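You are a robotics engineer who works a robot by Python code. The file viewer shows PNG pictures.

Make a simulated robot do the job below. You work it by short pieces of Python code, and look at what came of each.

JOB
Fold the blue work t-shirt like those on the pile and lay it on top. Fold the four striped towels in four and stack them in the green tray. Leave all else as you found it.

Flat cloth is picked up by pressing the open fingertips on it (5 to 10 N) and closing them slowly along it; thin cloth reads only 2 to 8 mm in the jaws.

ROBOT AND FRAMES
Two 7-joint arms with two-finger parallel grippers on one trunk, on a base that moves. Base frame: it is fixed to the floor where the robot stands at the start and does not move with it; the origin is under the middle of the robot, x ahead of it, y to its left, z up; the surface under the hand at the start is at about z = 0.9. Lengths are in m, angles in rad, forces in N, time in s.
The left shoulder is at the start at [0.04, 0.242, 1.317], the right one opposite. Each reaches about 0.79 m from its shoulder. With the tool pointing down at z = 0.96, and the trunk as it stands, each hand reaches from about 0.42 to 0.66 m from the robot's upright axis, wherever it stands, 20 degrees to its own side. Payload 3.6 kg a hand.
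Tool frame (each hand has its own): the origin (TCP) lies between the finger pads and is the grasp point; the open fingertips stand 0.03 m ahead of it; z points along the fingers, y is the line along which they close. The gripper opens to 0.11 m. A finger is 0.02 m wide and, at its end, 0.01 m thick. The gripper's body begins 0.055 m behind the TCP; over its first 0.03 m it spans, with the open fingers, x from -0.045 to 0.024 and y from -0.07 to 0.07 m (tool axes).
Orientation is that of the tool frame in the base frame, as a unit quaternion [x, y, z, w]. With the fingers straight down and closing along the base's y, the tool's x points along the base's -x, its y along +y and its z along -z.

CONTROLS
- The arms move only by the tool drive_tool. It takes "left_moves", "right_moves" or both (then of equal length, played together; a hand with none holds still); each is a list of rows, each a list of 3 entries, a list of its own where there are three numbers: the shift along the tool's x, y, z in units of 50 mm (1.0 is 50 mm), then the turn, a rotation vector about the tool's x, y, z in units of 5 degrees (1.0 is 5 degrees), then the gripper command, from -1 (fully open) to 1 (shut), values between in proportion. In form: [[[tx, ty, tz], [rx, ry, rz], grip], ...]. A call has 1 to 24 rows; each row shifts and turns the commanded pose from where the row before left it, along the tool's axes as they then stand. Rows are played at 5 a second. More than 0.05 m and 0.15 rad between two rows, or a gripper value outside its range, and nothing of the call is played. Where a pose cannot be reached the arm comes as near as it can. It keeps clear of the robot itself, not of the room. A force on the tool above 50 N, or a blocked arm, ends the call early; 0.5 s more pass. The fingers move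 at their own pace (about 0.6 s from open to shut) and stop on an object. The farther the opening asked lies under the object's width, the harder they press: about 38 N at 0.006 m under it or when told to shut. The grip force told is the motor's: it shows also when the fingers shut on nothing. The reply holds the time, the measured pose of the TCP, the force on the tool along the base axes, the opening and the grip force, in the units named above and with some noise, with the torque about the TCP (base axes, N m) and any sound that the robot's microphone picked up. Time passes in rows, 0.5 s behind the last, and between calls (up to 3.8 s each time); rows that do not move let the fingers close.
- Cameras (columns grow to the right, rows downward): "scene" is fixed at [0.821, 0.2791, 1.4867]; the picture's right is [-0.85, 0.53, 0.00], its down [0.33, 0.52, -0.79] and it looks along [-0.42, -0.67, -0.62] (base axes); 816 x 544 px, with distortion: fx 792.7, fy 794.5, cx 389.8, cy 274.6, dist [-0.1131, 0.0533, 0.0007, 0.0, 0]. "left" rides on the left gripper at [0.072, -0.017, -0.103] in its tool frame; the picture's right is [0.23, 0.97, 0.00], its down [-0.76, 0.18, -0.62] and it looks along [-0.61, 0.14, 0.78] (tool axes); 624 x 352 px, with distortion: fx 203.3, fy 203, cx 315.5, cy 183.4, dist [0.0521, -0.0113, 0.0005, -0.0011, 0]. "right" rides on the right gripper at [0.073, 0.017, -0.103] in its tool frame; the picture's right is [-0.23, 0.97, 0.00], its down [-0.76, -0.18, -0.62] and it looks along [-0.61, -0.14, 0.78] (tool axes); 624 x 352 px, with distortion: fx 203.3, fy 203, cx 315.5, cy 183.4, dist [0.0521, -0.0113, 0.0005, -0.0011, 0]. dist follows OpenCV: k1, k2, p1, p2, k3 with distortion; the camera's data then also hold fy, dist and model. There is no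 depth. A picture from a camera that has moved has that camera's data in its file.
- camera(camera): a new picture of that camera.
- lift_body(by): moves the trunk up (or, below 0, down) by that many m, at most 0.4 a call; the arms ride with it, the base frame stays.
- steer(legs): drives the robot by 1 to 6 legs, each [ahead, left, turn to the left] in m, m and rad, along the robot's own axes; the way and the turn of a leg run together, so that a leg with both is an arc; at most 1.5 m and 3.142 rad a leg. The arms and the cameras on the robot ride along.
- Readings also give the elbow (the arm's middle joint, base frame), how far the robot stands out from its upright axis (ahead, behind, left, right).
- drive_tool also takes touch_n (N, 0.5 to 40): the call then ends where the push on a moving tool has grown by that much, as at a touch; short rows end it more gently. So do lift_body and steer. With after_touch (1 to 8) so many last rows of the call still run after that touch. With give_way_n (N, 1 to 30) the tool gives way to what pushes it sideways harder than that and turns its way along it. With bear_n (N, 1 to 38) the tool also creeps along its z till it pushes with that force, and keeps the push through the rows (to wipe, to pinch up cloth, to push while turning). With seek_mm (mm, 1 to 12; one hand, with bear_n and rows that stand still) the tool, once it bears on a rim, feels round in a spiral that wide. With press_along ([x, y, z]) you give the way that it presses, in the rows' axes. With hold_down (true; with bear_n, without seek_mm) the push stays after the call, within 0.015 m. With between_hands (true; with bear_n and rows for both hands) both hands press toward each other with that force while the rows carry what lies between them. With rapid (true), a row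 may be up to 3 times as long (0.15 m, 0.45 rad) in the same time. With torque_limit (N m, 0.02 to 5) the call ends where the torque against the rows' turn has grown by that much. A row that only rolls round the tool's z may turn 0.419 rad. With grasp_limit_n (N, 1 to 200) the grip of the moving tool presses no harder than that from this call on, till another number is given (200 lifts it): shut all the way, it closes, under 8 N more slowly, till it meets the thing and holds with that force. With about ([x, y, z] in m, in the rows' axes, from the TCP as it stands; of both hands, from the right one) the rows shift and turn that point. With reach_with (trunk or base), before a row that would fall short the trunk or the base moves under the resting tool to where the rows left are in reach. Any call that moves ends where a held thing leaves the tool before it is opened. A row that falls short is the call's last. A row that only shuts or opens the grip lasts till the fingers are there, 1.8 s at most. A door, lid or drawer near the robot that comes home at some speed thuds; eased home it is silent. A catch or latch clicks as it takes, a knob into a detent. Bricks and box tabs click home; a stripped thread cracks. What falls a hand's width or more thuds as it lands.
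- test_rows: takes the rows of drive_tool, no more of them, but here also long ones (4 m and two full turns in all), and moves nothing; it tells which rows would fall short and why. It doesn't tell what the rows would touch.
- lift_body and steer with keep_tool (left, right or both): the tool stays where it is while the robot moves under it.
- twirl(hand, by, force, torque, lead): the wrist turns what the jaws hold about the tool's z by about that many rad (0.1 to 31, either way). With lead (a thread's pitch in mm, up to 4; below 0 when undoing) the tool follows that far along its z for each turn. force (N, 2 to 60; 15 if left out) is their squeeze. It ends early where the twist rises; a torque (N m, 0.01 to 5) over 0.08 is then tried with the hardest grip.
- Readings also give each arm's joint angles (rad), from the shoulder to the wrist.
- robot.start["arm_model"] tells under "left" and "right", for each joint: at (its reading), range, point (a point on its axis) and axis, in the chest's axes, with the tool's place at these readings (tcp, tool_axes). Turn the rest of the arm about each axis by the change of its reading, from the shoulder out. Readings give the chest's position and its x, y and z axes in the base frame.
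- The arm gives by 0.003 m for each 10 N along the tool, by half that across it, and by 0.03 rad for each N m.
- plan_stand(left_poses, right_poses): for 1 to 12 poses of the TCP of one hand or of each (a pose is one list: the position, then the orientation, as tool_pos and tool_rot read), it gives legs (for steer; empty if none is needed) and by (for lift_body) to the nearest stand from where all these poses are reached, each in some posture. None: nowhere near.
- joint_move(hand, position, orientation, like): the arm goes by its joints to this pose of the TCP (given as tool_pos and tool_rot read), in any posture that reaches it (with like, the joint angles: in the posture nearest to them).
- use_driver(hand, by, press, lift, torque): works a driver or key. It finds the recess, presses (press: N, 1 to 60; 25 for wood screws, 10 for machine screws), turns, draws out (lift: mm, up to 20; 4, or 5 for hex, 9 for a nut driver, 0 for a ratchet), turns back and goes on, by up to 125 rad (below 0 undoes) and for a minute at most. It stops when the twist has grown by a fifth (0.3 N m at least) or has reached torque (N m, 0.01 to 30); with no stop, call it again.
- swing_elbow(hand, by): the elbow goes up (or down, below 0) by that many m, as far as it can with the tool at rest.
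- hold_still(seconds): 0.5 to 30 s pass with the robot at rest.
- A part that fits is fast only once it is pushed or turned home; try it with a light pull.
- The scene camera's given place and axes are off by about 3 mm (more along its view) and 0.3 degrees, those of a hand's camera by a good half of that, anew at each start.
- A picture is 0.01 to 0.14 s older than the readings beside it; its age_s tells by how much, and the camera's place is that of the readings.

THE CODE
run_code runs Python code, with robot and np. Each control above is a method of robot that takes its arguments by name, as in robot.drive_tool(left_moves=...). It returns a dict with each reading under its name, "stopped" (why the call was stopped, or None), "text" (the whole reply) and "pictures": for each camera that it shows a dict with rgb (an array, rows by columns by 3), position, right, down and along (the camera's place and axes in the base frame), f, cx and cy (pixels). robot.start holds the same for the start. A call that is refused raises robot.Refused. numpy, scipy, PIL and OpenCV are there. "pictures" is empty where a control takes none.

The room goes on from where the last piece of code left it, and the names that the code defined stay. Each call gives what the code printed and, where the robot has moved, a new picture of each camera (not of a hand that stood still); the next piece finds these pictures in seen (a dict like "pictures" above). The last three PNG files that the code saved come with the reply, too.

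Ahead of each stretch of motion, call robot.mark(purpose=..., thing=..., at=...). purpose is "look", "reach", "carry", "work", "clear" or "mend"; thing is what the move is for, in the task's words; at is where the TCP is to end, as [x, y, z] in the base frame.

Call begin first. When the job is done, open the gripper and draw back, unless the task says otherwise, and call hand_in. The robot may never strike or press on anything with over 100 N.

Request:
begin()

```text
The code runs in /workdir/runs/start0.
clock: 0.0
left_tool_pos: [0.3446, -0.0252, 1.0796]
left_tool_rot: [0.005, 1.0, 0.0, -0.001]
left_wrist_force: [0.0, 0.0, 0.0]
left_moment: [0.0, 0.0, 0.0]
left_opening: 0.11
left_grip_force: 0.0
left_joint angles: [1.616, 0.155, -1.71, 1.852, 2.053, -1.73, 2.222]
left_elbow: [0.3531, 0.261, 1.309]
right_tool_pos: [0.4296, -0.3709, 1.0657]
right_tool_rot: [0.003, 1.0, -0.002, -0.004]
right_wrist_force: [0.0, 0.0, 0.0]
right_moment: [0.0, 0.0, 0.0]
right_opening: 0.11
right_grip_force: 0.0
right_joint angles: [0.941, -0.374, 0.885, 1.817, 0.944, 2.761, 0.866]
right_elbow: [0.2829, -0.1489, 1.1422]
trunk travel left (down, up): [-0.431, 0.332]
robot x, y, heading: [0.0008, -0.0002, 0.0]
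stands out: [0.49, 0.28, 0.32, 0.44]
chest position: [0.0206, -0.0001, 1.3178]
chest axes: [[0.9984, 0.0, -0.0562], [0.0, 1.0, 0.0001], [0.0562, -0.0001, 0.9984]]
at 0 s; pictures: scene, right, left
```

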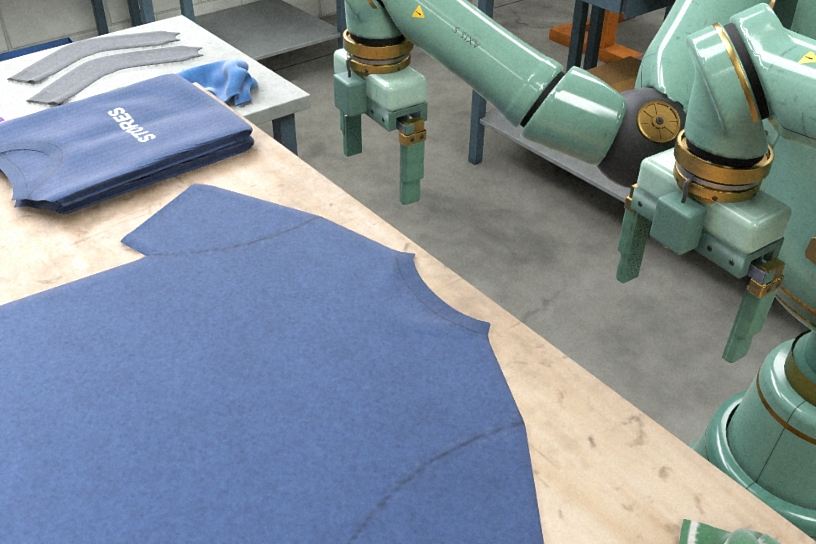

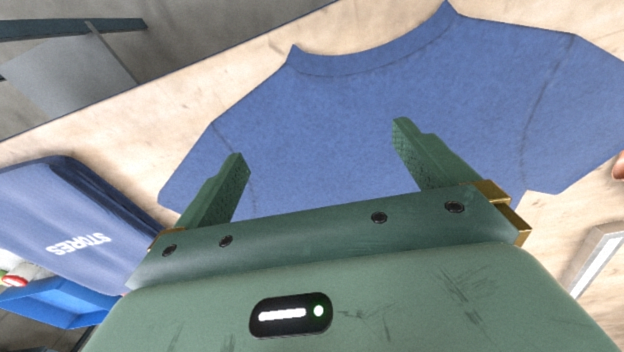

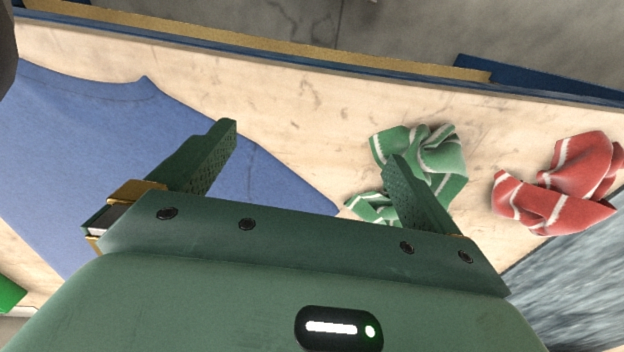

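```python
import os, json
print(os.getcwd(), os.listdir('.'))
s=robot.start
print(s.keys())
for k,v in s['pictures'].items():
    print(k,{a:(b if a!='rgb' else b.shape) for a,b in v.items()})
print(s['arm_model'])
print([m for m in dir(robot) if not m.startswith('_')])
```

```text
/workdir/runs/start0 ['now.json', '.link', '.new', '.mark', '.shown', 'printed.txt', 'pics']
dict_keys(['stopped', 'text', 'clock', 'left_tool_pos', 'left_tool_rot', 'left_wrist_force', 'left_moment', 'left_opening', 'left_grip_force', 'left_joint angles', 'left_elbow', 'right_tool_pos', 'right_tool_rot', 'right_wrist_force', 'right_moment', 'right_opening', 'right_grip_force', 'right_joint angles', 'right_elbow', 'trunk travel left (down, up)', 'robot x, y, heading', 'stands out', 'chest position', 'chest axes', 'pictures', 'arm_model'])
scene {'position': array([0.821 , 0.2791, 1.4867]), 'right': array([-0.8472,  0.5312,  0.    ]), 'down': array([ 0.327 ,  0.5216, -0.788 ]), 'along': array([-0.4186, -0.6676, -0.6157]), 'f': 792.7, 'cx': 389.8, 'cy': 274.6, 'fy': 794.5, 'dist': array([-0.1131,  0.0533,  0.0007,  0.    ,  0.    ]), 'model': 'radial', 'age_s': 0.05, 'rgb': (544, 816, 3)}
right {'position': array([ 0.3578, -0.353 ,  1.1692]), 'right': array([ 0.2323,  0.9726, -0.0062]), 'down': array([ 0.7657, -0.1789,  0.6179]), 'along': array([ 0.5999, -0.1483, -0.7862]), 'f': 203.3, 'cx': 315.5, 'cy': 183.4, 'fy': 203.0, 'dist': array([ 0.0521, -0.0113,  0.0005, -0.0011,  0.    ]), 'model': 'radial', 'age_s': 0.036, 'rgb': (352, 624, 3)}
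left {'position': array([ 0.2729, -0.0419,  1.1828]), 'right': array([-2.182e-01,  9.759e-01, -4.000e-04]), 'down': array([0.7646, 0.1713, 0.6214]), 'along': array([ 0.6065,  0.1354, -0.7835]), 'f': 203.3, 'cx': 315.5, 'cy': 183.4, 'fy': 203.0, 'dist': array([ 0.0521, -0.0113,  0.0005, -0.0011,  0.    ]), 'model': 'radial', 'age_s': 0.045, 'rgb': (352, 624, 3)}
{'left': {'at': [1.61548, 0.15516, -1.70972, 1.85232, 2.05321, -1.72945, 2.22163], 'range': [[-1.15192, 2.96706], [-0.40143, 2.56563], [-2.56563, 2.56563], [0.03491, 2.51327], [-2.86234, 2.86234], [-2.86234, 2.86234], [-3.00197, 3.00197]], 'point': [[0.0194, 0.1738, 0.0002], [0.0194, 0.2418, 0.0002], [0.1117, 0.2563, 0.0044], [0.3319, 0.2615, 0.0103], [0.3497, 0.1673, -0.0023], [0.3259, -0.0252, -0.0294], [0.3289, -0.0252, -0.0843]], 'axis': [[0.0, -1.0, 0.0001], [-0.0451, 0.0001, 0.999], [-0.987, -0.1545, -0.0445], [0.0233, 0.1367, -0.9903], [0.1214, 0.9829, 0.1385], [-0.7099, 0.5314, 0.4623], [-0.0543, -0.0001, 0.9985]], 'slides': [False, False, False, False, False, False, False], 'tcp': [0.3363, -0.0252, -0.2191], 'tool_axes': [[-0.9985, 0.0098, -0.0543], [0.0098, 1.0, 0.0006], [0.0543, 0.0001, -0.9985]]}, 'right': {'at': [0.94143, -0.37402, 0.88436, 1.81602, 0.94475, 2.76146, 0.86499], 'range': [[-1.15192, 2.96706], [-0.40143, 2.56563], [-2.56563, 2.56563], [0.03491, 2.51327], [-2.86234, 2.86234], [-2.86234, 2.86234], [-3.00197, 3.00197]], 'point': [[0.0194, -0.1736, 0.0002], [0.0194, -0.2416, 0.0003], [0.0898, -0.2074, -0.051], [0.2718, -0.1486, -0.1605], [0.3342, -0.216, -0.1303], [0.4127, -0.3701, -0.0385], [0.4153, -0.3703, -0.0934]], 'axis': [[0.0, -1.0, 0.0001], [-0.5883, -0.0001, -0.8087], [0.7528, 0.3653, -0.5476], [-0.2678, -0.59, -0.7617], [0.4006, -0.7872, 0.4689], [0.6793, -0.5672, -0.4658], [0.0486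, -0.0035, -0.9988]], 'slides': [False, False, False, False, False, False, False], 'tcp': [0.4219, -0.3708, -0.2283], 'tool_axes': [[-0.9988, 0.0058, -0.0486], [0.0059, 1.0, -0.0032], [0.0486, -0.0035, -0.9988]]}}
['Refused', 'start']
at 0 s; pictures: none, as the robot has not moved
```

```python
import cv2
from PIL import Image, ImageDraw
from scipy.spatial.transform import Rotation as Rot
def Kd(p):
    return np.array([[p['f'],0,p['cx']],[0,p.get('fy',p['f']),p['cy']],[0,0,1]]), np.array(p['dist'],float)
def camR(p): return np.array([p['right'],p['down'],p['along']])
def ray(p,u,v):
    K,D=Kd(p)
    xy=cv2.undistortPointsIter(np.array([[[u,v]]],float),K,D,None,None,(cv2.TERM_CRITERIA_COUNT|cv2.TERM_CRITERIA_EPS,100,1e-9))[0,0]
    d=camR(p).T@np.array([xy[0],xy[1],1]); return d/np.linalg.norm(d)
def px2w(p,u,v,z=0.9):
    d=ray(p,u,v); o=np.array(p['position']); return o+d*(z-o[2])/d[2]
def w2px(p,P):
    P=np.atleast_2d(np.array(P,float)); c=(P-np.array(p['position']))@camR(p).T
    K,D=Kd(p)
    z=np.maximum(c[:,2],1e-6)
    x=c[:,0]/z;y=c[:,1]/z;r2=x*x+y*y
    k1,k2,p1,p2,k3=D
    f=1+k1*r2+k2*r2*r2+k3*r2**3
    xd=x*f+2*p1*x*y+p2*(r2+2*x*x); yd=y*f+p1*(r2+2*y*y)+2*p2*x*y
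    uv=np.stack([K[0,0]*xd+K[0,2],K[1,1]*yd+K[1,2]],1)
    uv[(c[:,2]<1e-3)|(r2>4.0)]=-1e4
    return uv
def tri(obs):
    A=np.zeros((3,3));b=np.zeros(3)
    for p,u,v in obs:
        d=ray(p,u,v);M=np.eye(3)-np.outer(d,d);A+=M;b+=M@np.array(p['position'])
    X=np.linalg.solve(A,b)
    return X,[float(np.linalg.norm(w2px(p,X)[0]-[u,v])) for p,u,v in obs]
def ortho(p,xr=(0.2,1.3),yr=(-1.1,1.0),z=0.9,res=0.002,grid=0.1,raw=False):
    # image up = +x, image left = +y
    xs=np.arange(xr[1],xr[0],-res); ys=np.arange(yr[1],yr[0],-res)
    X,Y=np.meshgrid(xs,ys,indexing='ij')
    uv=w2px(p,np.stack([X.ravel(),Y.ravel(),np.full(X.size,z)],1)).astype(np.float32)
    im=cv2.remap(p['rgb'],uv[:,0].reshape(X.shape),uv[:,1].reshape(X.shape),cv2.INTER_CUBIC)
    if raw: return im
    return gridim(im,xr,yr,res,grid)
def gridim(im,xr,yr,res,grid):
    I=Image.fromarray(im);d=ImageDraw.Draw(I,'RGBA')
    if grid:
        for x in np.arange(np.ceil(xr[0]/grid-1e-6)*grid,xr[1],grid):
            r=(xr[1]-x)/res; d.line([(0,r),(im.shape[1],r)],fill=(255,255,0,90)); d.text((2,r-11),'%.2f'%x,fill=(255,0,0,255))
        for y in np.arange(np.ceil(yr[0]/grid-1e-6)*grid,yr[1],grid):
            c=(yr[1]-y)/res; d.line([(c,0),(c,im.shape[0])],fill=(255,255,0,90)); d.text((c+2,2),'%.2f'%y,fill=(255,0,0,255))
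    return I
def big(p,name,s=2,box=None):
    I=Image.fromarray(p['rgb'])
    if box: I=I.crop(box)
    I=I.resize((int(I.width*s),int(I.height*s)),Image.BICUBIC); I.save(name)
P0=robot.start['pictures']
ortho(P0['scene'],yr=(-1.4,0.4)).save('a.png')
ortho(P0['left'],yr=(-0.8,1.2)).save('b.png')
ortho(P0['right'],yr=(-1.4,0.6)).save('c.png')
```

```text
at 0 s; pictures: a.png, b.png, c.png
```

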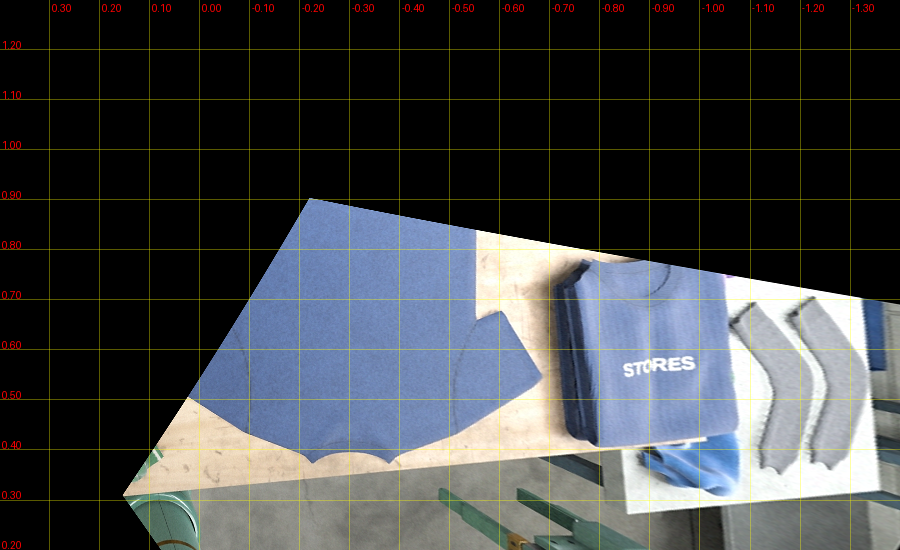

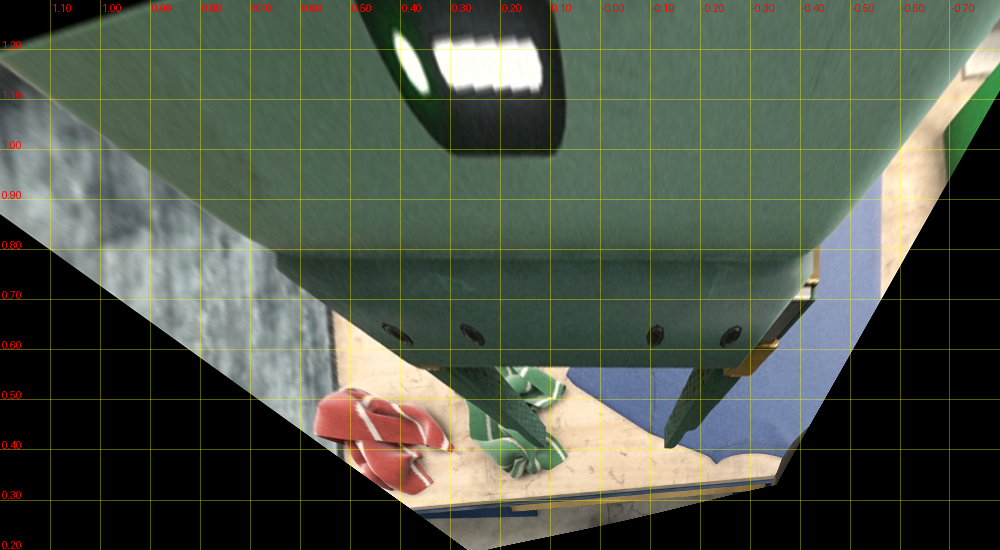

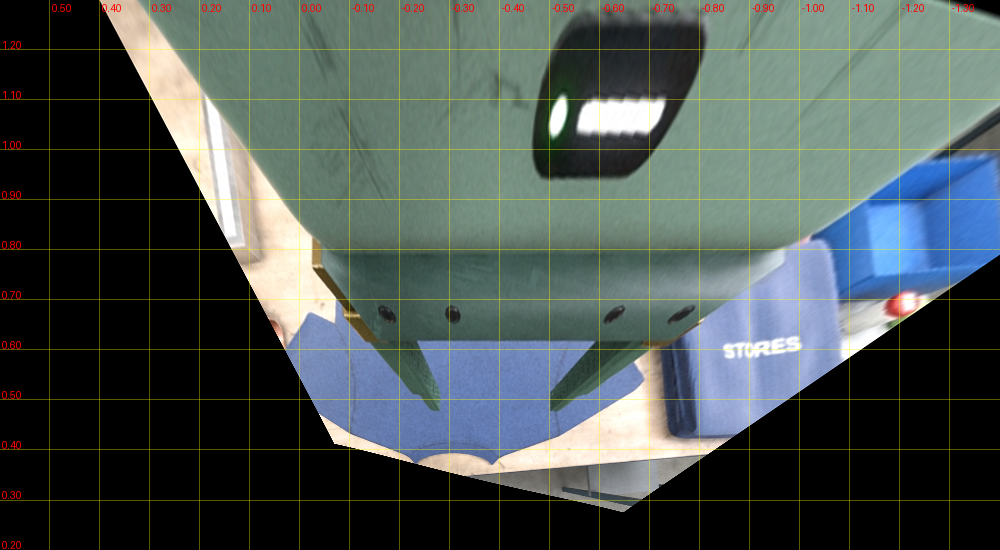

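```python
big(P0['scene'],'a.png',4,(0,10,310,260))
big(P0['left'],'b.png',2)
big(P0['right'],'c.png',2)
```

```text
at 0 s; pictures: a.png, b.png, c.png
```

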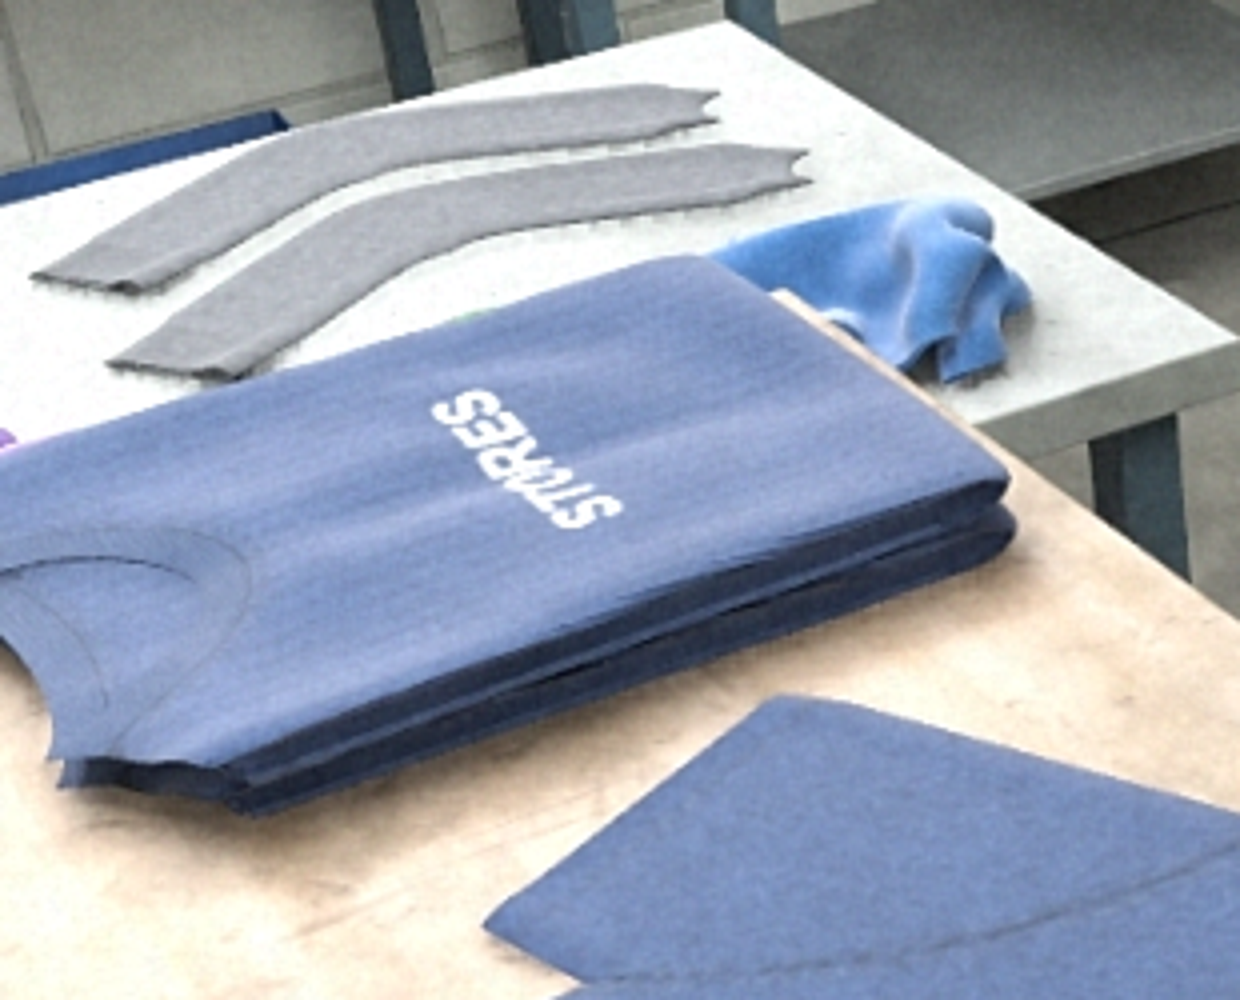

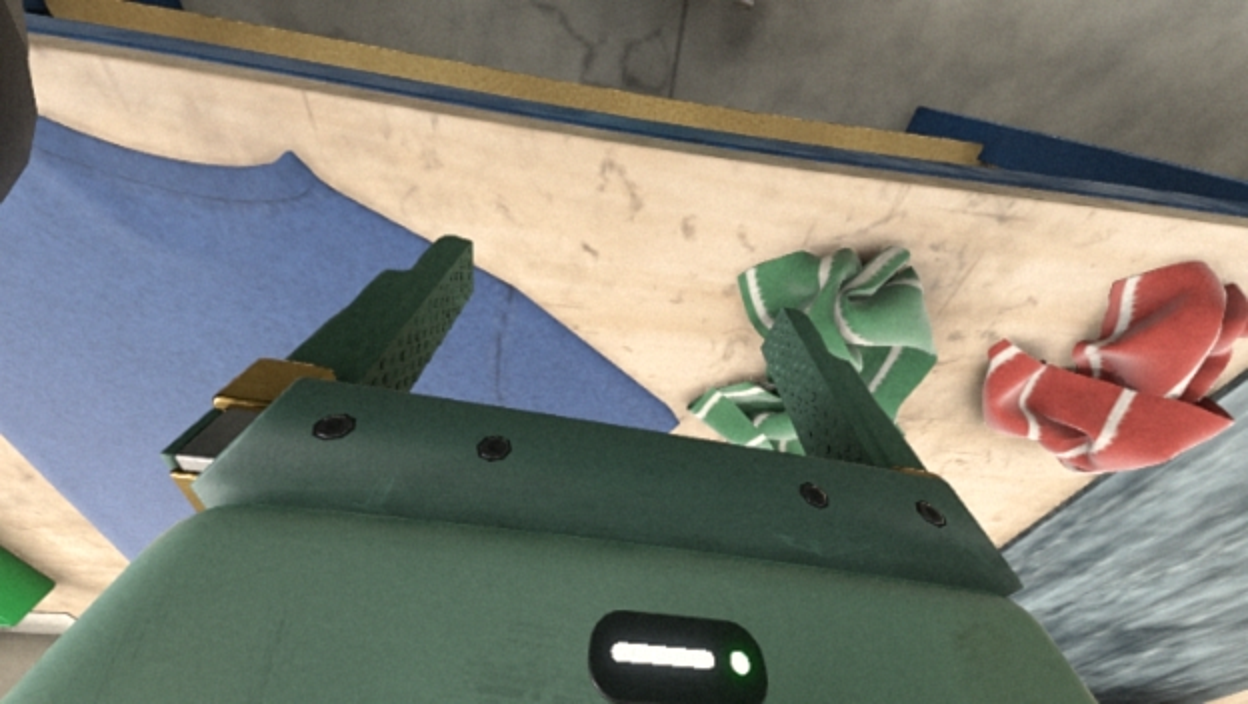

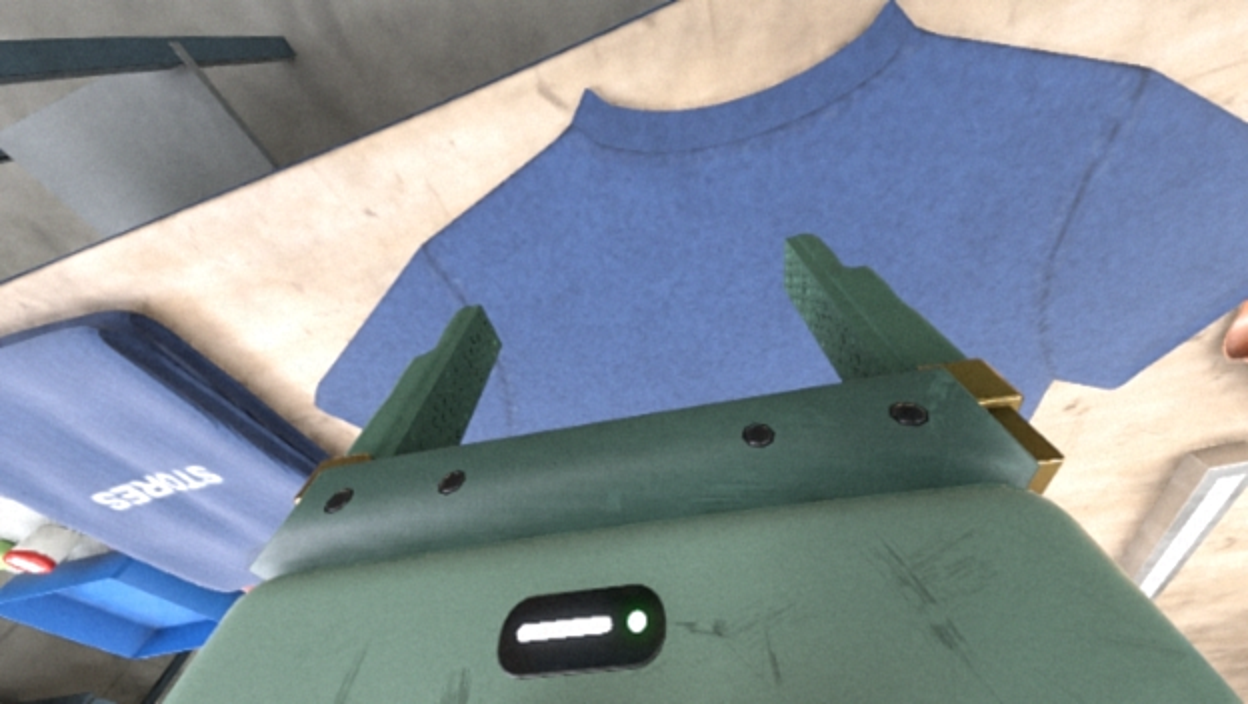

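```python
from scipy.spatial.transform import Slerp
ST=dict(robot.start)
def upd(r):
    for k,v in r.items():
        if k not in('pictures',): ST[k]=v
    return r
def pose(h): return np.array(ST[h+'_tool_pos'],float), Rot.from_quat(ST[h+'_tool_rot'])
R0=Rot.from_quat([0,1,0,0])
def ori(yaw=0,pitch=0,roll=0):
    # yaw about z (deg); pitch>0 tilts the fingers forward (toward yawed +x); roll>0 tilts the fingers toward yawed +y
    return Rot.from_euler('z',yaw,degrees=True)*Rot.from_euler('y',-pitch,degrees=True)*Rot.from_euler('x',roll,degrees=True)*R0
def g_of(op): return float(np.clip(1-2*op/0.11,-1,1))
GR={'left':-1.0,'right':-1.0}
def rows_from(p,R,pts):
    rows=[]
    for (q,S,g) in pts:
        d=R.inv().apply(np.array(q)-p)/0.05
        w=(R.inv()*S).as_rotvec()/np.radians(5)
        rows.append([[float(x) for x in d],[float(x) for x in w],float(g)])
        p,R=np.array(q,float),S
    return rows
def nseg(p,R,q,S,step=0.045,rstep=0.14):
    return max(1,int(np.ceil(max(np.linalg.norm(np.array(q)-p)/step,(R.inv()*S).magnitude()/rstep)-1e-9)))
def seg(p,R,g0,q,S,g,n):
    sl=Slerp([0,1],Rot.concatenate([R,S]))
    return [(p+(np.array(q)-p)*t,sl(t),g0+(g-g0)*t) for t in np.arange(1,n+1)/n]
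def plan(L=None,Rr=None,step=0.045,rstep=0.14,start=None):
    # L,Rr: lists of (pos,ori,grip) waypoints (None keeps)
    W={h:w for h,w in(('left',L),('right',Rr)) if w}
    cur={h:(*pose(h),GR[h]) for h in W}
    if start: cur.update(start)
    out={h:[] for h in W}
    for i in range(len(next(iter(W.values())))):
        tg={}
        for h in W:
            q,S,g=W[h][i][:3]
            tg[h]=(cur[h][0] if q is None else np.array(q,float),cur[h][1] if S is None else S,cur[h][2] if g is None else g)
        n=max(nseg(cur[h][0],cur[h][1],tg[h][0],tg[h][1],step,rstep) for h in W)
        n=max([n]+[W[h][i][3] for h in W if len(W[h][i])>3])
        for h in W:
            out[h]+=seg(*cur[h],*tg[h],n); cur[h]=tg[h]
    return out
def brief(r):
    s='t=%.1f stopped=%s'%(r['clock'],r['stopped'])
    for h in('left','right'):
        if h+'_tool_pos' in r:
            s+='\n %s p=%s F=%s open=%.4f gf=%s'%(h,np.round(r[h+'_tool_pos'],4),np.round(r[h+'_wrist_force'],1),r[h+'_opening'],r[h+'_grip_force'])
    print(s)
def extra(r):
    keys=('clock','left_','right_','trunk travel','robot x','stands out','chest ')
    t=[l for l in r['text'].split('\n') if not l.startswith(keys)]
    if t: print('  |',' | '.join(t))
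def play(out,quiet=False,**kw):
    n=len(next(iter(out.values())))
    i=0;r=None
    k=int(np.ceil(n/24)); ch=int(np.ceil(n/k))
    while i<n:
        a={h+'_moves':rows_from(*pose(h),out[h][i:i+ch]) for h in out}
        for key in a:
            r0=a[key][0]
            nn=np.linalg.norm(r0[0]); lim=2.99 if kw.get('rapid') else 0.995
            if nn>lim: print('first row long',nn); r0[0]=[x*lim/nn for x in r0[0]]
            nn=np.linalg.norm(r0[1]); lim=5.1 if kw.get('rapid') else 1.71
            if nn>lim: print('first row turn long',nn); r0[1]=[x*lim/nn for x in r0[1]]
        r=upd(robot.drive_tool(**a,**kw))
        for h in out: GR[h]=out[h][min(i+ch,n)-1][2]
        i+=ch
        if not quiet: extra(r)
        if r['stopped']: break
    if not quiet: brief(r)
    return r
def go(L=None,Rr=None,step=0.045,rstep=0.14,**kw): return play(plan(L,Rr,step,rstep),**kw)
def test(L=None,Rr=None):
    a={}
    for h,w in(('left',L),('right',Rr)):
        if w: a[h+'_moves']=rows_from(*pose(h),[(q,S,GR[h]) for q,S,*_ in w])
    r=robot.test_rows(**a); print(r['text']); return r
def P7(p,S): return [float(x) for x in p]+[float(x) for x in S.as_quat()]
r=test([([0.42,0.2,1.33],ori(10,15),-1)],[([0.45,-0.37,1.33],ori(-10,15),-1)])
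print(r.keys())
for x in(0.8,0.9,1.0,1.05):
  for pt in (0,30,45):
    r=robot.plan_stand(left_poses=[P7([x,-0.1,0.93],ori(0,pt))],right_poses=[P7([x,-0.52,0.93],ori(0,pt))]); print(x,pt,r['text'])
```

```text
right hand would fall short: row 1 (row 1: joint 2, 6 at its end (1 is at the shoulder); short by 0.179 m and 0.209 rad; another posture of the arm reaches the last pose; with reach_with the robot looks for a place from which the rows are in reach)
dict_keys(['stopped', 'text', 'right hand would fall short', 'pictures'])
0.8 0 legs: None
by: None
0.8 30 legs: [[0.075, -0.3, 0.0]]
by: -0.3
0.8 45 legs: [[0.075, -0.225, 0.0]]
by: -0.3
0.9 0 legs: None
by: None
0.9 30 legs: None
by: None
0.9 45 legs: [[0.075, -0.3, 0.0]]
by: -0.3
1.0 0 legs: None
by: None
1.0 30 legs: None
by: None
1.0 45 legs: None
by: None
1.05 0 legs: None
by: None
1.05 30 legs: None
by: None
1.05 45 legs: None
by: None
at 0 s; pictures: scene
```

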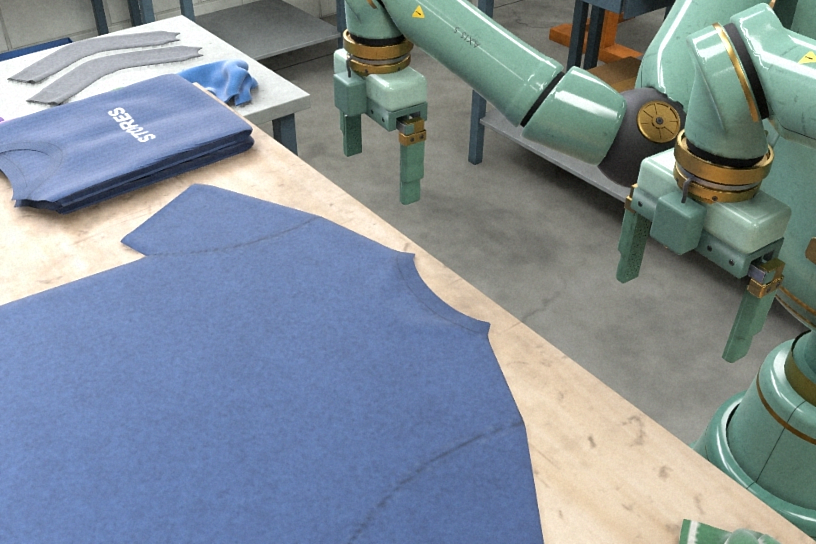

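```python
AM=robot.start['arm_model']
def rodr(a,t):
    a=a/np.linalg.norm(a);K=np.array([[0,-a[2],a[1]],[a[2],0,-a[0]],[-a[1],a[0],0]])
    return np.eye(3)+np.sin(t)*K+(1-np.cos(t))*K@K
AMn={h:{k:np.array(v,float) for k,v in AM[h].items()} for h in AM}
def fk(h,q,full=False):
    m=AMn[h];Rm=np.eye(3);t=np.zeros(3);pts=[];axs=[]
    for i in range(7):
        a=m['axis'][i];p=m['point'][i]
        pts.append(Rm@p+t);axs.append(Rm@a)
        Ri=rodr(a,q[i]-m['at'][i]); t=t+Rm@(p-Ri@p); Rm=Rm@Ri
    P=Rm@m['tcp']+t; A=Rm@m['tool_axes'].T
    return (P,A,np.array(pts),np.array(axs)) if full else (P,A)
def chest(): return np.array(ST['chest position'],float),np.array(ST['chest axes'],float).T
def ik(h,p,S,q0,ch=None,it=80,margin=0.03):
    c,C=ch or chest()
    pt=C.T@(np.array(p)-c); At=C.T@S.as_matrix()
    lo=AMn[h]['range'][:,0]+margin;hi=AMn[h]['range'][:,1]-margin
    q=np.clip(np.array(q0,float),lo,hi)
    for _ in range(it):
        P,A,pts,axs=fk(h,q,True)
        e=np.r_[pt-P,0.3*Rot.from_matrix(At@A.T).as_rotvec()]
        if np.linalg.norm(e)<2e-4:break
        J=np.vstack([np.cross(axs,P-pts).T,0.3*axs.T])
        free=np.ones(7)
        for _2 in range(3):
            Jf=J*free
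            dq=Jf.T@np.linalg.solve(Jf@Jf.T+4e-4*np.eye(6),e)
            bad=((q<=lo+1e-6)&(dq<0))|((q>=hi-1e-6)&(dq>0))
            if not bad.any():break
            free[bad]=0
        m=np.abs(dq).max()
        if m>0.3:dq*=0.3/m
        q=np.clip(q+dq,lo,hi)
    return q,np.linalg.norm(e)
def iks(h,p,S,ch=None,n=30,seed=0):
    rg=np.random.default_rng(seed);res=[]
    c,C=ch or chest()
    for i in range(n):
        q0=rg.uniform(AMn[h]['range'][:,0],AMn[h]['range'][:,1])
        q,e=ik(h,p,S,q0,ch)
        if e<1e-3:
            mg=np.minimum(q-AMn[h]['range'][:,0],AMn[h]['range'][:,1]-q).min()
            res.append((mg,q,c+C@fk(h,q,True)[2][3]))
    res.sort(key=lambda a:-a[0]);return res
np.set_printoptions(precision=3,suppress=True,linewidth=150)
for h in('left','right'):
    P,A,pts,axs=fk(h,np.zeros(7),True);print(h,P,A,pts,axs,sep='\n')
for h,p in(('left',[0.55,0.2,0.95]),('right',[0.55,-0.2,0.95])):
    for mg,q,el in iks(h,p,ori(0,20))[:10]: print(h,round(mg,2),q,el)
```

```text
left
[ 0.02   0.242 -0.79 ]
[[-1. -0.  0.]
 [-0.  1. -0.]
 [-0. -0. -1.]]
[[ 0.019  0.174  0.   ]
 [ 0.019  0.242  0.   ]
 [ 0.019  0.242 -0.093]
 [ 0.049  0.242 -0.312]
 [ 0.02   0.242 -0.404]
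 [ 0.02   0.242 -0.6  ]
 [ 0.02   0.242 -0.655]]
[[ 0.    -1.     0.   ]
 [ 1.     0.     0.   ]
 [-0.     0.     1.   ]
 [ 0.    -1.     0.   ]
 [-0.     0.     1.   ]
 [-0.    -0.866  0.5  ]
 [-0.     0.     1.   ]]
right
[ 0.02  -0.242 -0.79 ]
[[-1.    -0.     0.001]
 [ 0.     1.    -0.   ]
 [-0.001 -0.    -1.   ]]
[[ 0.019 -0.174  0.   ]
 [ 0.019 -0.242  0.   ]
 [ 0.019 -0.242 -0.093]
 [ 0.049 -0.242 -0.312]
 [ 0.02  -0.242 -0.404]
 [ 0.02  -0.242 -0.6  ]
 [ 0.02  -0.242 -0.655]]
[[ 0.    -1.     0.   ]
 [-1.    -0.    -0.   ]
 [ 0.001 -0.    -1.   ]
 [-0.    -1.     0.   ]
 [ 0.    -0.    -1.   ]
 [ 0.    -0.866 -0.5  ]
 [ 0.001 -0.    -1.   ]]
left 0.81 [ 0.718  0.409 -0.72   1.467  1.057 -1.761  1.144] [0.238 0.348 1.099]
left 0.44 [ 0.537  0.043 -0.186  1.468  0.695 -1.937  0.809] [0.21  0.25  1.054]
left 0.39 [ 1.301  0.611 -1.687  1.467 -2.475  1.235 -2.439] [0.297 0.397 1.227]
left 0.19 [ 1.099  0.604 -1.374  1.467 -2.673  1.415 -2.619] [0.279 0.395 1.184]
left 0.15 [ 0.535 -0.255  0.172  1.467  2.264  1.89   2.397] [0.205 0.168 1.061]
left 0.09 [ 0.548 -0.316  0.25   1.468  0.252 -1.862  0.388] [0.206 0.152 1.067]
left 0.03 [ 0.956  0.566 -1.146  1.468 -2.83   1.54  -2.763] [0.265 0.387 1.154]
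left 0.03 [ 0.565 -0.369  0.321  1.468  2.165  1.832  2.305] [0.208 0.138 1.073]
left 0.03 [ 1.786  0.346 -2.535  1.467  1.559 -0.627  1.475] [0.339 0.332 1.341]
right 0.81 [ 0.718  0.409 -0.72   1.467  1.058 -1.762  1.144] [ 0.238 -0.348  1.099]
right 0.44 [ 0.537  0.043 -0.186  1.467  0.696 -1.937  0.809] [ 0.21  -0.25   1.054]
right 0.39 [ 1.301  0.611 -1.688  1.467 -2.474  1.235 -2.439] [ 0.297 -0.397  1.227]
right 0.19 [ 1.099  0.604 -1.374  1.467 -2.672  1.414 -2.619] [ 0.279 -0.395  1.184]
right 0.15 [ 0.535 -0.255  0.172  1.467  2.264  1.89   2.397] [ 0.205 -0.168  1.061]
right 0.09 [ 0.548 -0.316  0.25   1.468  0.252 -1.862  0.388] [ 0.206 -0.151  1.067]
right 0.03 [ 0.956  0.566 -1.146  1.468 -2.83   1.54  -2.764] [ 0.265 -0.387  1.154]
right 0.03 [ 0.565 -0.369  0.321  1.467  2.165  1.832  2.305] [ 0.208 -0.138  1.073]
right 0.03 [ 1.787  0.346 -2.535  1.467  1.56  -0.628  1.474] [ 0.339 -0.332  1.341]
at 0 s; pictures: none, as the robot has not moved
```

```python
pl=[0.47,0.25,1.32]; pr=[0.47,-0.32,1.32]
sol=[s for s in iks('right',pr,ori(0,15),n=40) if s[1][5]<0]
for s in sol[:5]: print(s)
test([(pl,ori(0,15))])
```

```text
(np.float64(0.21367622880990433), array([ 1.641,  0.932, -0.964,  1.742,  2.591, -2.649,  1.852]), array([ 0.245, -0.478,  1.336]))
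(np.float64(0.19492906858293102), array([ 2.65 ,  0.865, -2.371,  1.742,  2.487, -1.602,  1.108]), array([ 0.171, -0.466,  1.492]))
(np.float64(0.1511322709307108), array([-0.345,  2.414,  0.508,  1.743,  2.582, -1.398,  0.933]), array([ 0.158, -0.439,  1.53 ]))
(np.float64(0.10841402806464195), array([-0.316,  2.457,  0.444,  1.743,  2.616, -1.346,  0.88 ]), array([ 0.155, -0.429,  1.54 ]))
(np.float64(0.08206211893840387), array([-1.07 ,  2.13 ,  1.585,  1.743,  2.433, -2.133,  1.478]), array([ 0.212, -0.491,  1.399]))
every row is in reach
at 0 s; pictures: scene
```

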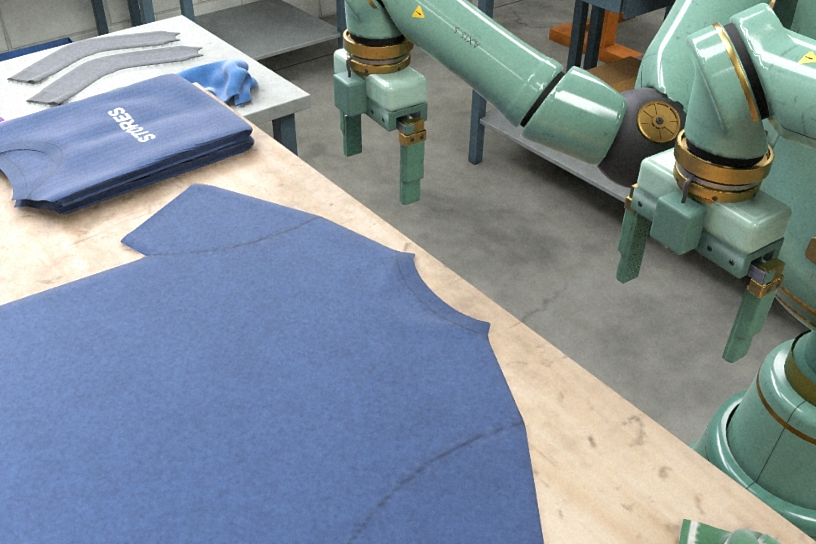

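```python
pl=[0.47,0.22,1.27]; pr=[0.50,-0.34,1.25]
sol=[s for s in iks('right',pr,ori(0,25),n=40) if s[1][5]<0]
for s in sol[:3]: print(s)
qr=ik('right',pr,ori(0,25),[1.5,0.7,-1.1,1.7,1.9,-2.0,1.4])[0];print(qr)
robot.mark(purpose='look',thing='table with shirt, towels and tray',at=pl)
r=go([(pl,ori(10,20),-1)])
robot.mark(purpose='look',thing='table with shirt, towels and tray',at=pr)
r=upd(robot.joint_move(hand='right',position=pr,orientation=list(ori(0,25).as_quat()),like=[float(x) for x in qr]));print(r['text'])
```

```text
(np.float64(0.4651304902061888), array([ 1.182,  0.922, -0.603,  1.859,  2.05 , -2.397,  1.529]), array([ 0.232, -0.48 ,  1.252]))
(np.float64(0.19454086419734828), array([-0.409,  2.371,  0.371,  1.859,  2.194, -0.965,  0.909]), array([ 0.168, -0.451,  1.511]))
(np.float64(0.19004638379642813), array([-0.406,  2.376,  0.365,  1.859,  2.198, -0.96 ,  0.905]), array([ 0.168, -0.451,  1.513]))
[ 1.48   1.074 -1.037  1.859  1.997 -2.031  1.38 ]
  | left joints allow a turn about the tool's z of: [5.411, -1.571]
t=2.2 stopped=None
 left p=[0.47  0.22  1.271] F=[-0.3  0.   0. ] open=0.1100 gf=0.1
 right p=[ 0.43  -0.371  1.066] F=[-0.1 -0.1 -0.1] open=0.1100 gf=0.0
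clock: 8.3
left_tool_pos: [0.4697, 0.22, 1.2703]
left_tool_rot: [-0.087, 0.981, 0.014, 0.174]
left_wrist_force: [-0.2, 0.1, -0.1]
left_moment: [0.0, -0.04, -0.01]
left_opening: 0.11
left_grip_force: 0.1
left_joint angles: [1.983, 0.833, -1.581, 1.934, 2.199, -1.977, 1.918]
left_elbow: [0.257, 0.453, 1.398]
right_tool_pos: [0.5007, -0.3407, 1.2497]
right_tool_rot: [0.0, 0.977, 0.002, 0.215]
right_wrist_force: [0.1, 0.0, -0.3]
right_moment: [0.01, 0.0, 0.0]
right_opening: 0.11
right_grip_force: 0.3
right_joint angles: [1.517, 1.086, -1.086, 1.855, 2.0, -1.998, 1.365]
right_elbow: [0.209, -0.506, 1.312]
trunk travel left (down, up): [-0.431, 0.332]
robot x, y, heading: [0.0008, -0.0002, 0.0]
stands out: [0.52, 0.28, 0.52, 0.58]
chest position: [0.0205, -0.0001, 1.3179]
chest axes: [[0.9984, 0.0, -0.0561], [0.0, 1.0, 0.0001], [0.0561, -0.0001, 0.9984]]
at 8 s; pictures: scene, right, left
```

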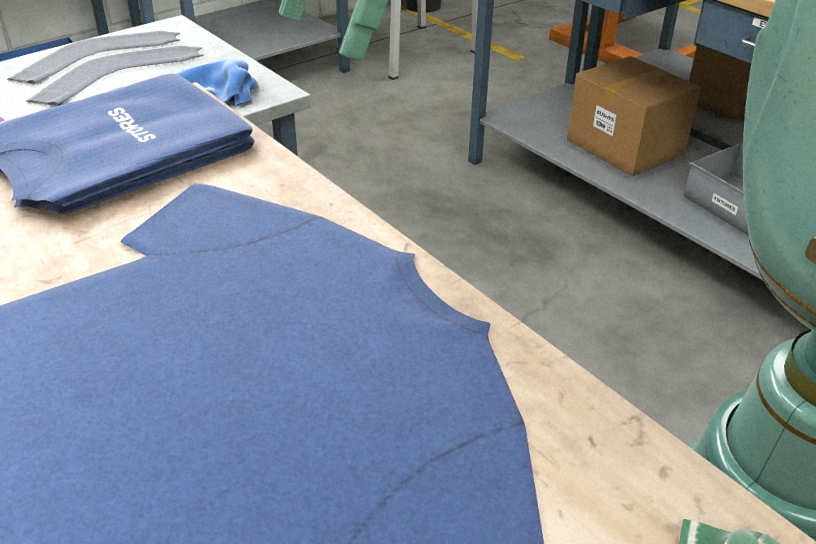

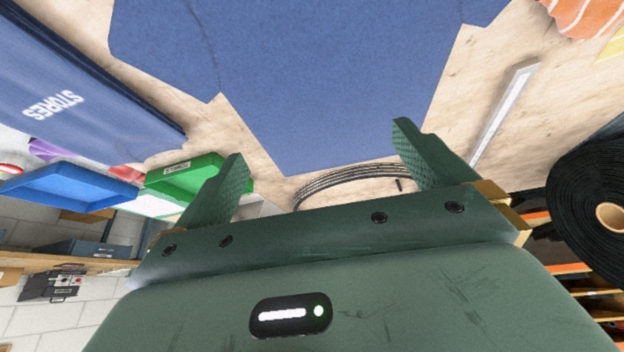

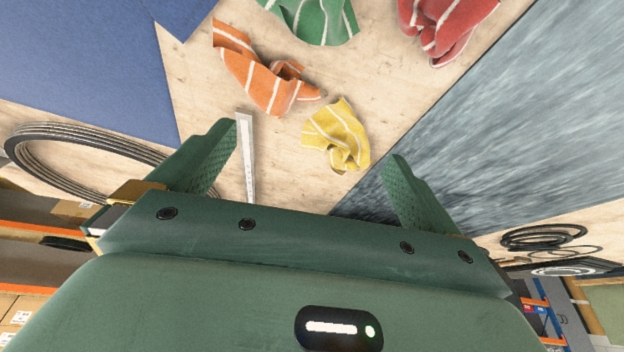

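```python
P1={k:dict(v) for k,v in seen.items()}
def bigr(p,name,s=2.5,box=None):
    I=Image.fromarray(p['rgb'])
    if box: I=I.crop(box)
    I=I.resize((int(I.width*s),int(I.height*s)),Image.BICUBIC).rotate(180); I.save(name)
ortho(P1['left'],xr=(0.3,1.6),yr=(-0.7,1.6)).save('a.png')
ortho(P1['right'],xr=(0.3,1.6),yr=(-1.6,0.7)).save('b.png')
bigr(P1['right'],'c.png',2.5)
```

```text
at 8 s; pictures: a.png, b.png, c.png
```

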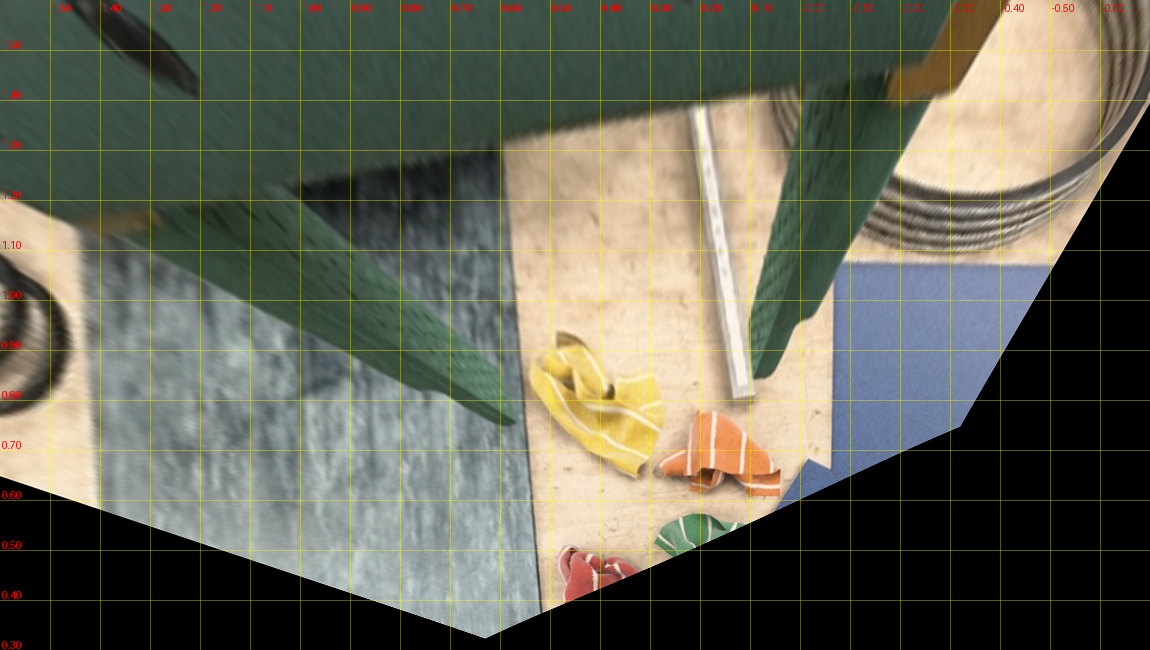

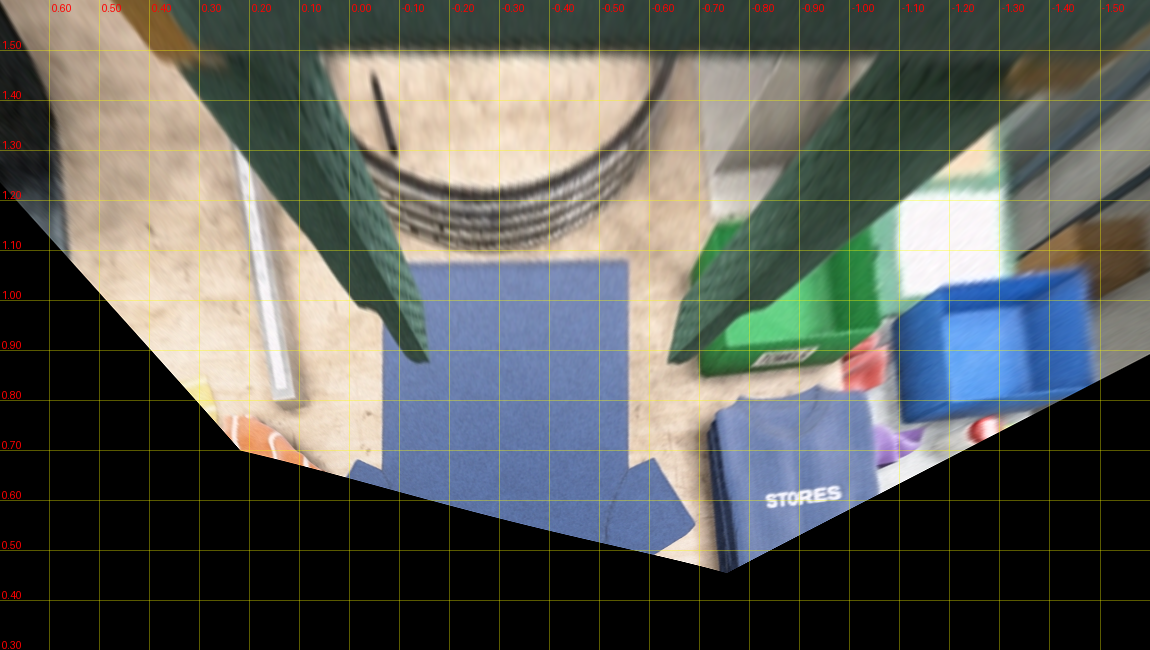

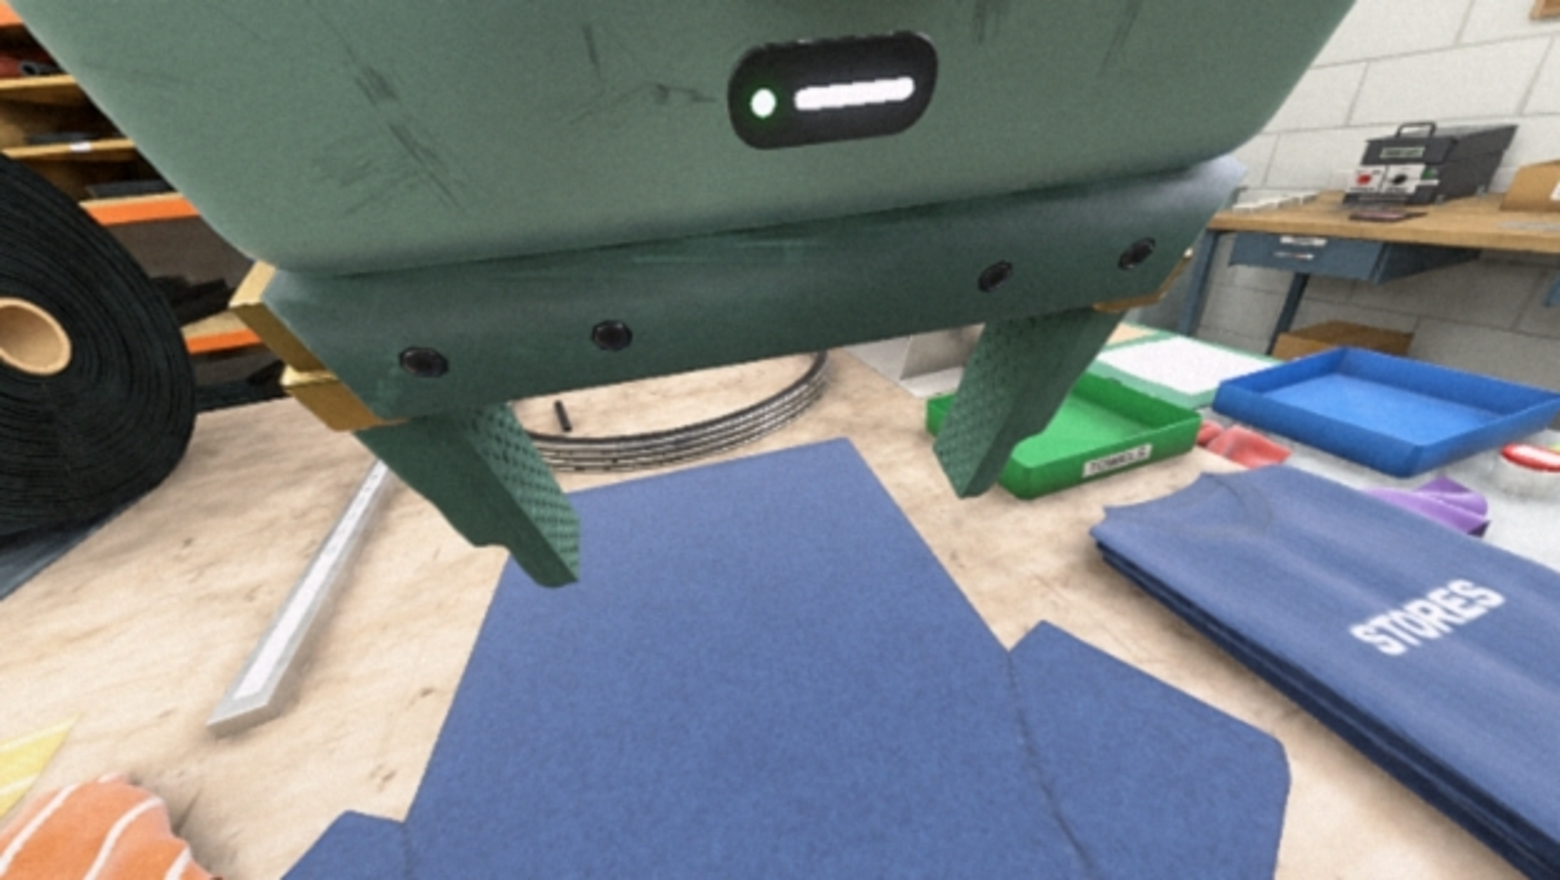

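```python
def ps(l=None,r=None):
    a={}
    if l:a['left_poses']=[P7(*x) for x in l]
    if r:a['right_poses']=[P7(*x) for x in r]
    return robot.plan_stand(**a)['text'].replace('\n',' ')
for x in(0.9,0.97,1.05):
  for pt in (0,20,40,60):
    print('R',x,pt,ps(r=[([x,-0.83,0.97],ori(0,pt))]),'| L',ps(l=[([x,-0.83,0.97],ori(0,pt))]),'| Rhem',ps(r=[([x,-0.53,0.93],ori(0,pt))]))
sc=P1['scene']
# pile points
print(tri([(sc,113,114),(P0['right'],49,249),(P1['right'],28,112)]))
print(tri([(sc,148,137),(P0['right'],106,238),(P1['right'],78,97)]))
print('collar',tri([(sc,415,254),(P0['right'],293,44)]),tri([(sc,490,323),(P0['right'],446,1),(P0['left'],145,75)]))
print('sleeve',tri([(sc,121,241),(P1['right'],207,103)]),tri([(sc,146,256),(P1['right'],220,92)]))
```

```text
R 0.9 0 legs: [[0.15, -0.75, 0.0], [0.0, 0.0, 1.047]] by: -0.2 | L legs: [[0.15, -0.75, 0.0], [0.0, 0.0, -1.047]] by: -0.3 | Rhem legs: None by: None
R 0.9 20 legs: [[0.15, -0.75, 0.0], [0.0, 0.0, 0.524]] by: -0.2 | L legs: [[0.15, -0.75, 0.0], [0.0, 0.0, -1.047]] by: -0.1 | Rhem legs: [[0.075, -0.45, 0.0], [0.0, 0.0, 1.047]] by: -0.3
R 0.9 40 legs: [[0.075, -0.6, 0.0], [0.0, 0.0, 0.524]] by: -0.3 | L legs: [[0.15, -0.75, 0.0], [0.0, 0.0, -0.524]] by: -0.2 | Rhem legs: [[0.075, -0.3, 0.0], [0.0, 0.0, 0.524]] by: -0.3
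R 0.9 60 legs: [[0.075, -0.525, 0.0], [0.0, 0.0, 0.262]] by: -0.3 | L legs: [[0.15, -0.75, 0.0], [0.0, 0.0, -0.524]] by: -0.2 | Rhem legs: [[0.075, -0.225, 0.0], [0.0, 0.0, 0.262]] by: -0.3
R 0.97 0 legs: None by: None | L legs: [[0.15, -0.75, 0.0], [0.0, 0.0, -1.047]] by: -0.3 | Rhem legs: None by: None
R 0.97 20 legs: [[0.15, -0.75, 0.0], [0.0, 0.0, 1.047]] by: -0.2 | L legs: [[0.15, -0.75, 0.0], [0.0, 0.0, -1.047]] by: -0.3 | Rhem legs: None by: None
R 0.97 40 legs: [[0.15, -0.75, 0.0], [0.0, 0.0, 1.047]] by: -0.1 | L legs: [[0.15, -0.75, 0.0], [0.0, 0.0, -1.047]] by: -0.2 | Rhem legs: [[0.075, -0.45, 0.0], [0.0, 0.0, 1.047]] by: -0.3
R 0.97 60 legs: [[0.075, -0.6, 0.0], [0.0, 0.0, 0.524]] by: -0.4 | L legs: [[0.15, -0.75, 0.0], [0.0, 0.0, -1.047]] by: -0.1 | Rhem legs: [[0.075, -0.375, 0.0], [0.0, 0.0, 0.524]] by: -0.3
R 1.05 0 legs: None by: None | L legs: None by: None | Rhem legs: None by: None
R 1.05 20 legs: None by: None | L legs: None by: None | Rhem legs: None by: None
R 1.05 40 legs: [[0.15, -0.75, 0.0], [0.0, 0.0, 1.047]] by: -0.2 | L legs: [[0.15, -0.75, 0.0], [0.0, 0.0, -1.047]] by: -0.3 | Rhem legs: None by: None
R 1.05 60 legs: [[0.15, -0.75, 0.0], [0.0, 0.0, 1.047]] by: -0.2 | L legs: [[0.15, -0.75, 0.0], [0.0, 0.0, -1.047]] by: -0.3 | Rhem legs: [[0.075, -0.525, 0.0], [0.0, 0.0, 1.047]] by: -0.4
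(array([ 0.59 , -0.934,  0.921]), [3.0137626284072345, 5.519078538872466, 4.916284138202945])
(array([ 0.576, -0.786,  0.938]), [1.5334247107777688, 3.230242078428283, 5.734156025217885])
collar (array([ 0.37 , -0.383,  0.895]), [1.0720086520658474, 1.4714034494045873]) (array([ 0.373, -0.229,  0.899]), [3.1538524359055398, 2.6228514587997624, 3.4046158852040813])
sleeve (array([ 0.68 , -0.6  ,  0.903]), [1.9023395573147446, 1.1053057758349998]) (array([ 0.662, -0.555,  0.901]), [2.749621749248609, 1.6425332847506275])
at 8 s; pictures: scene
```

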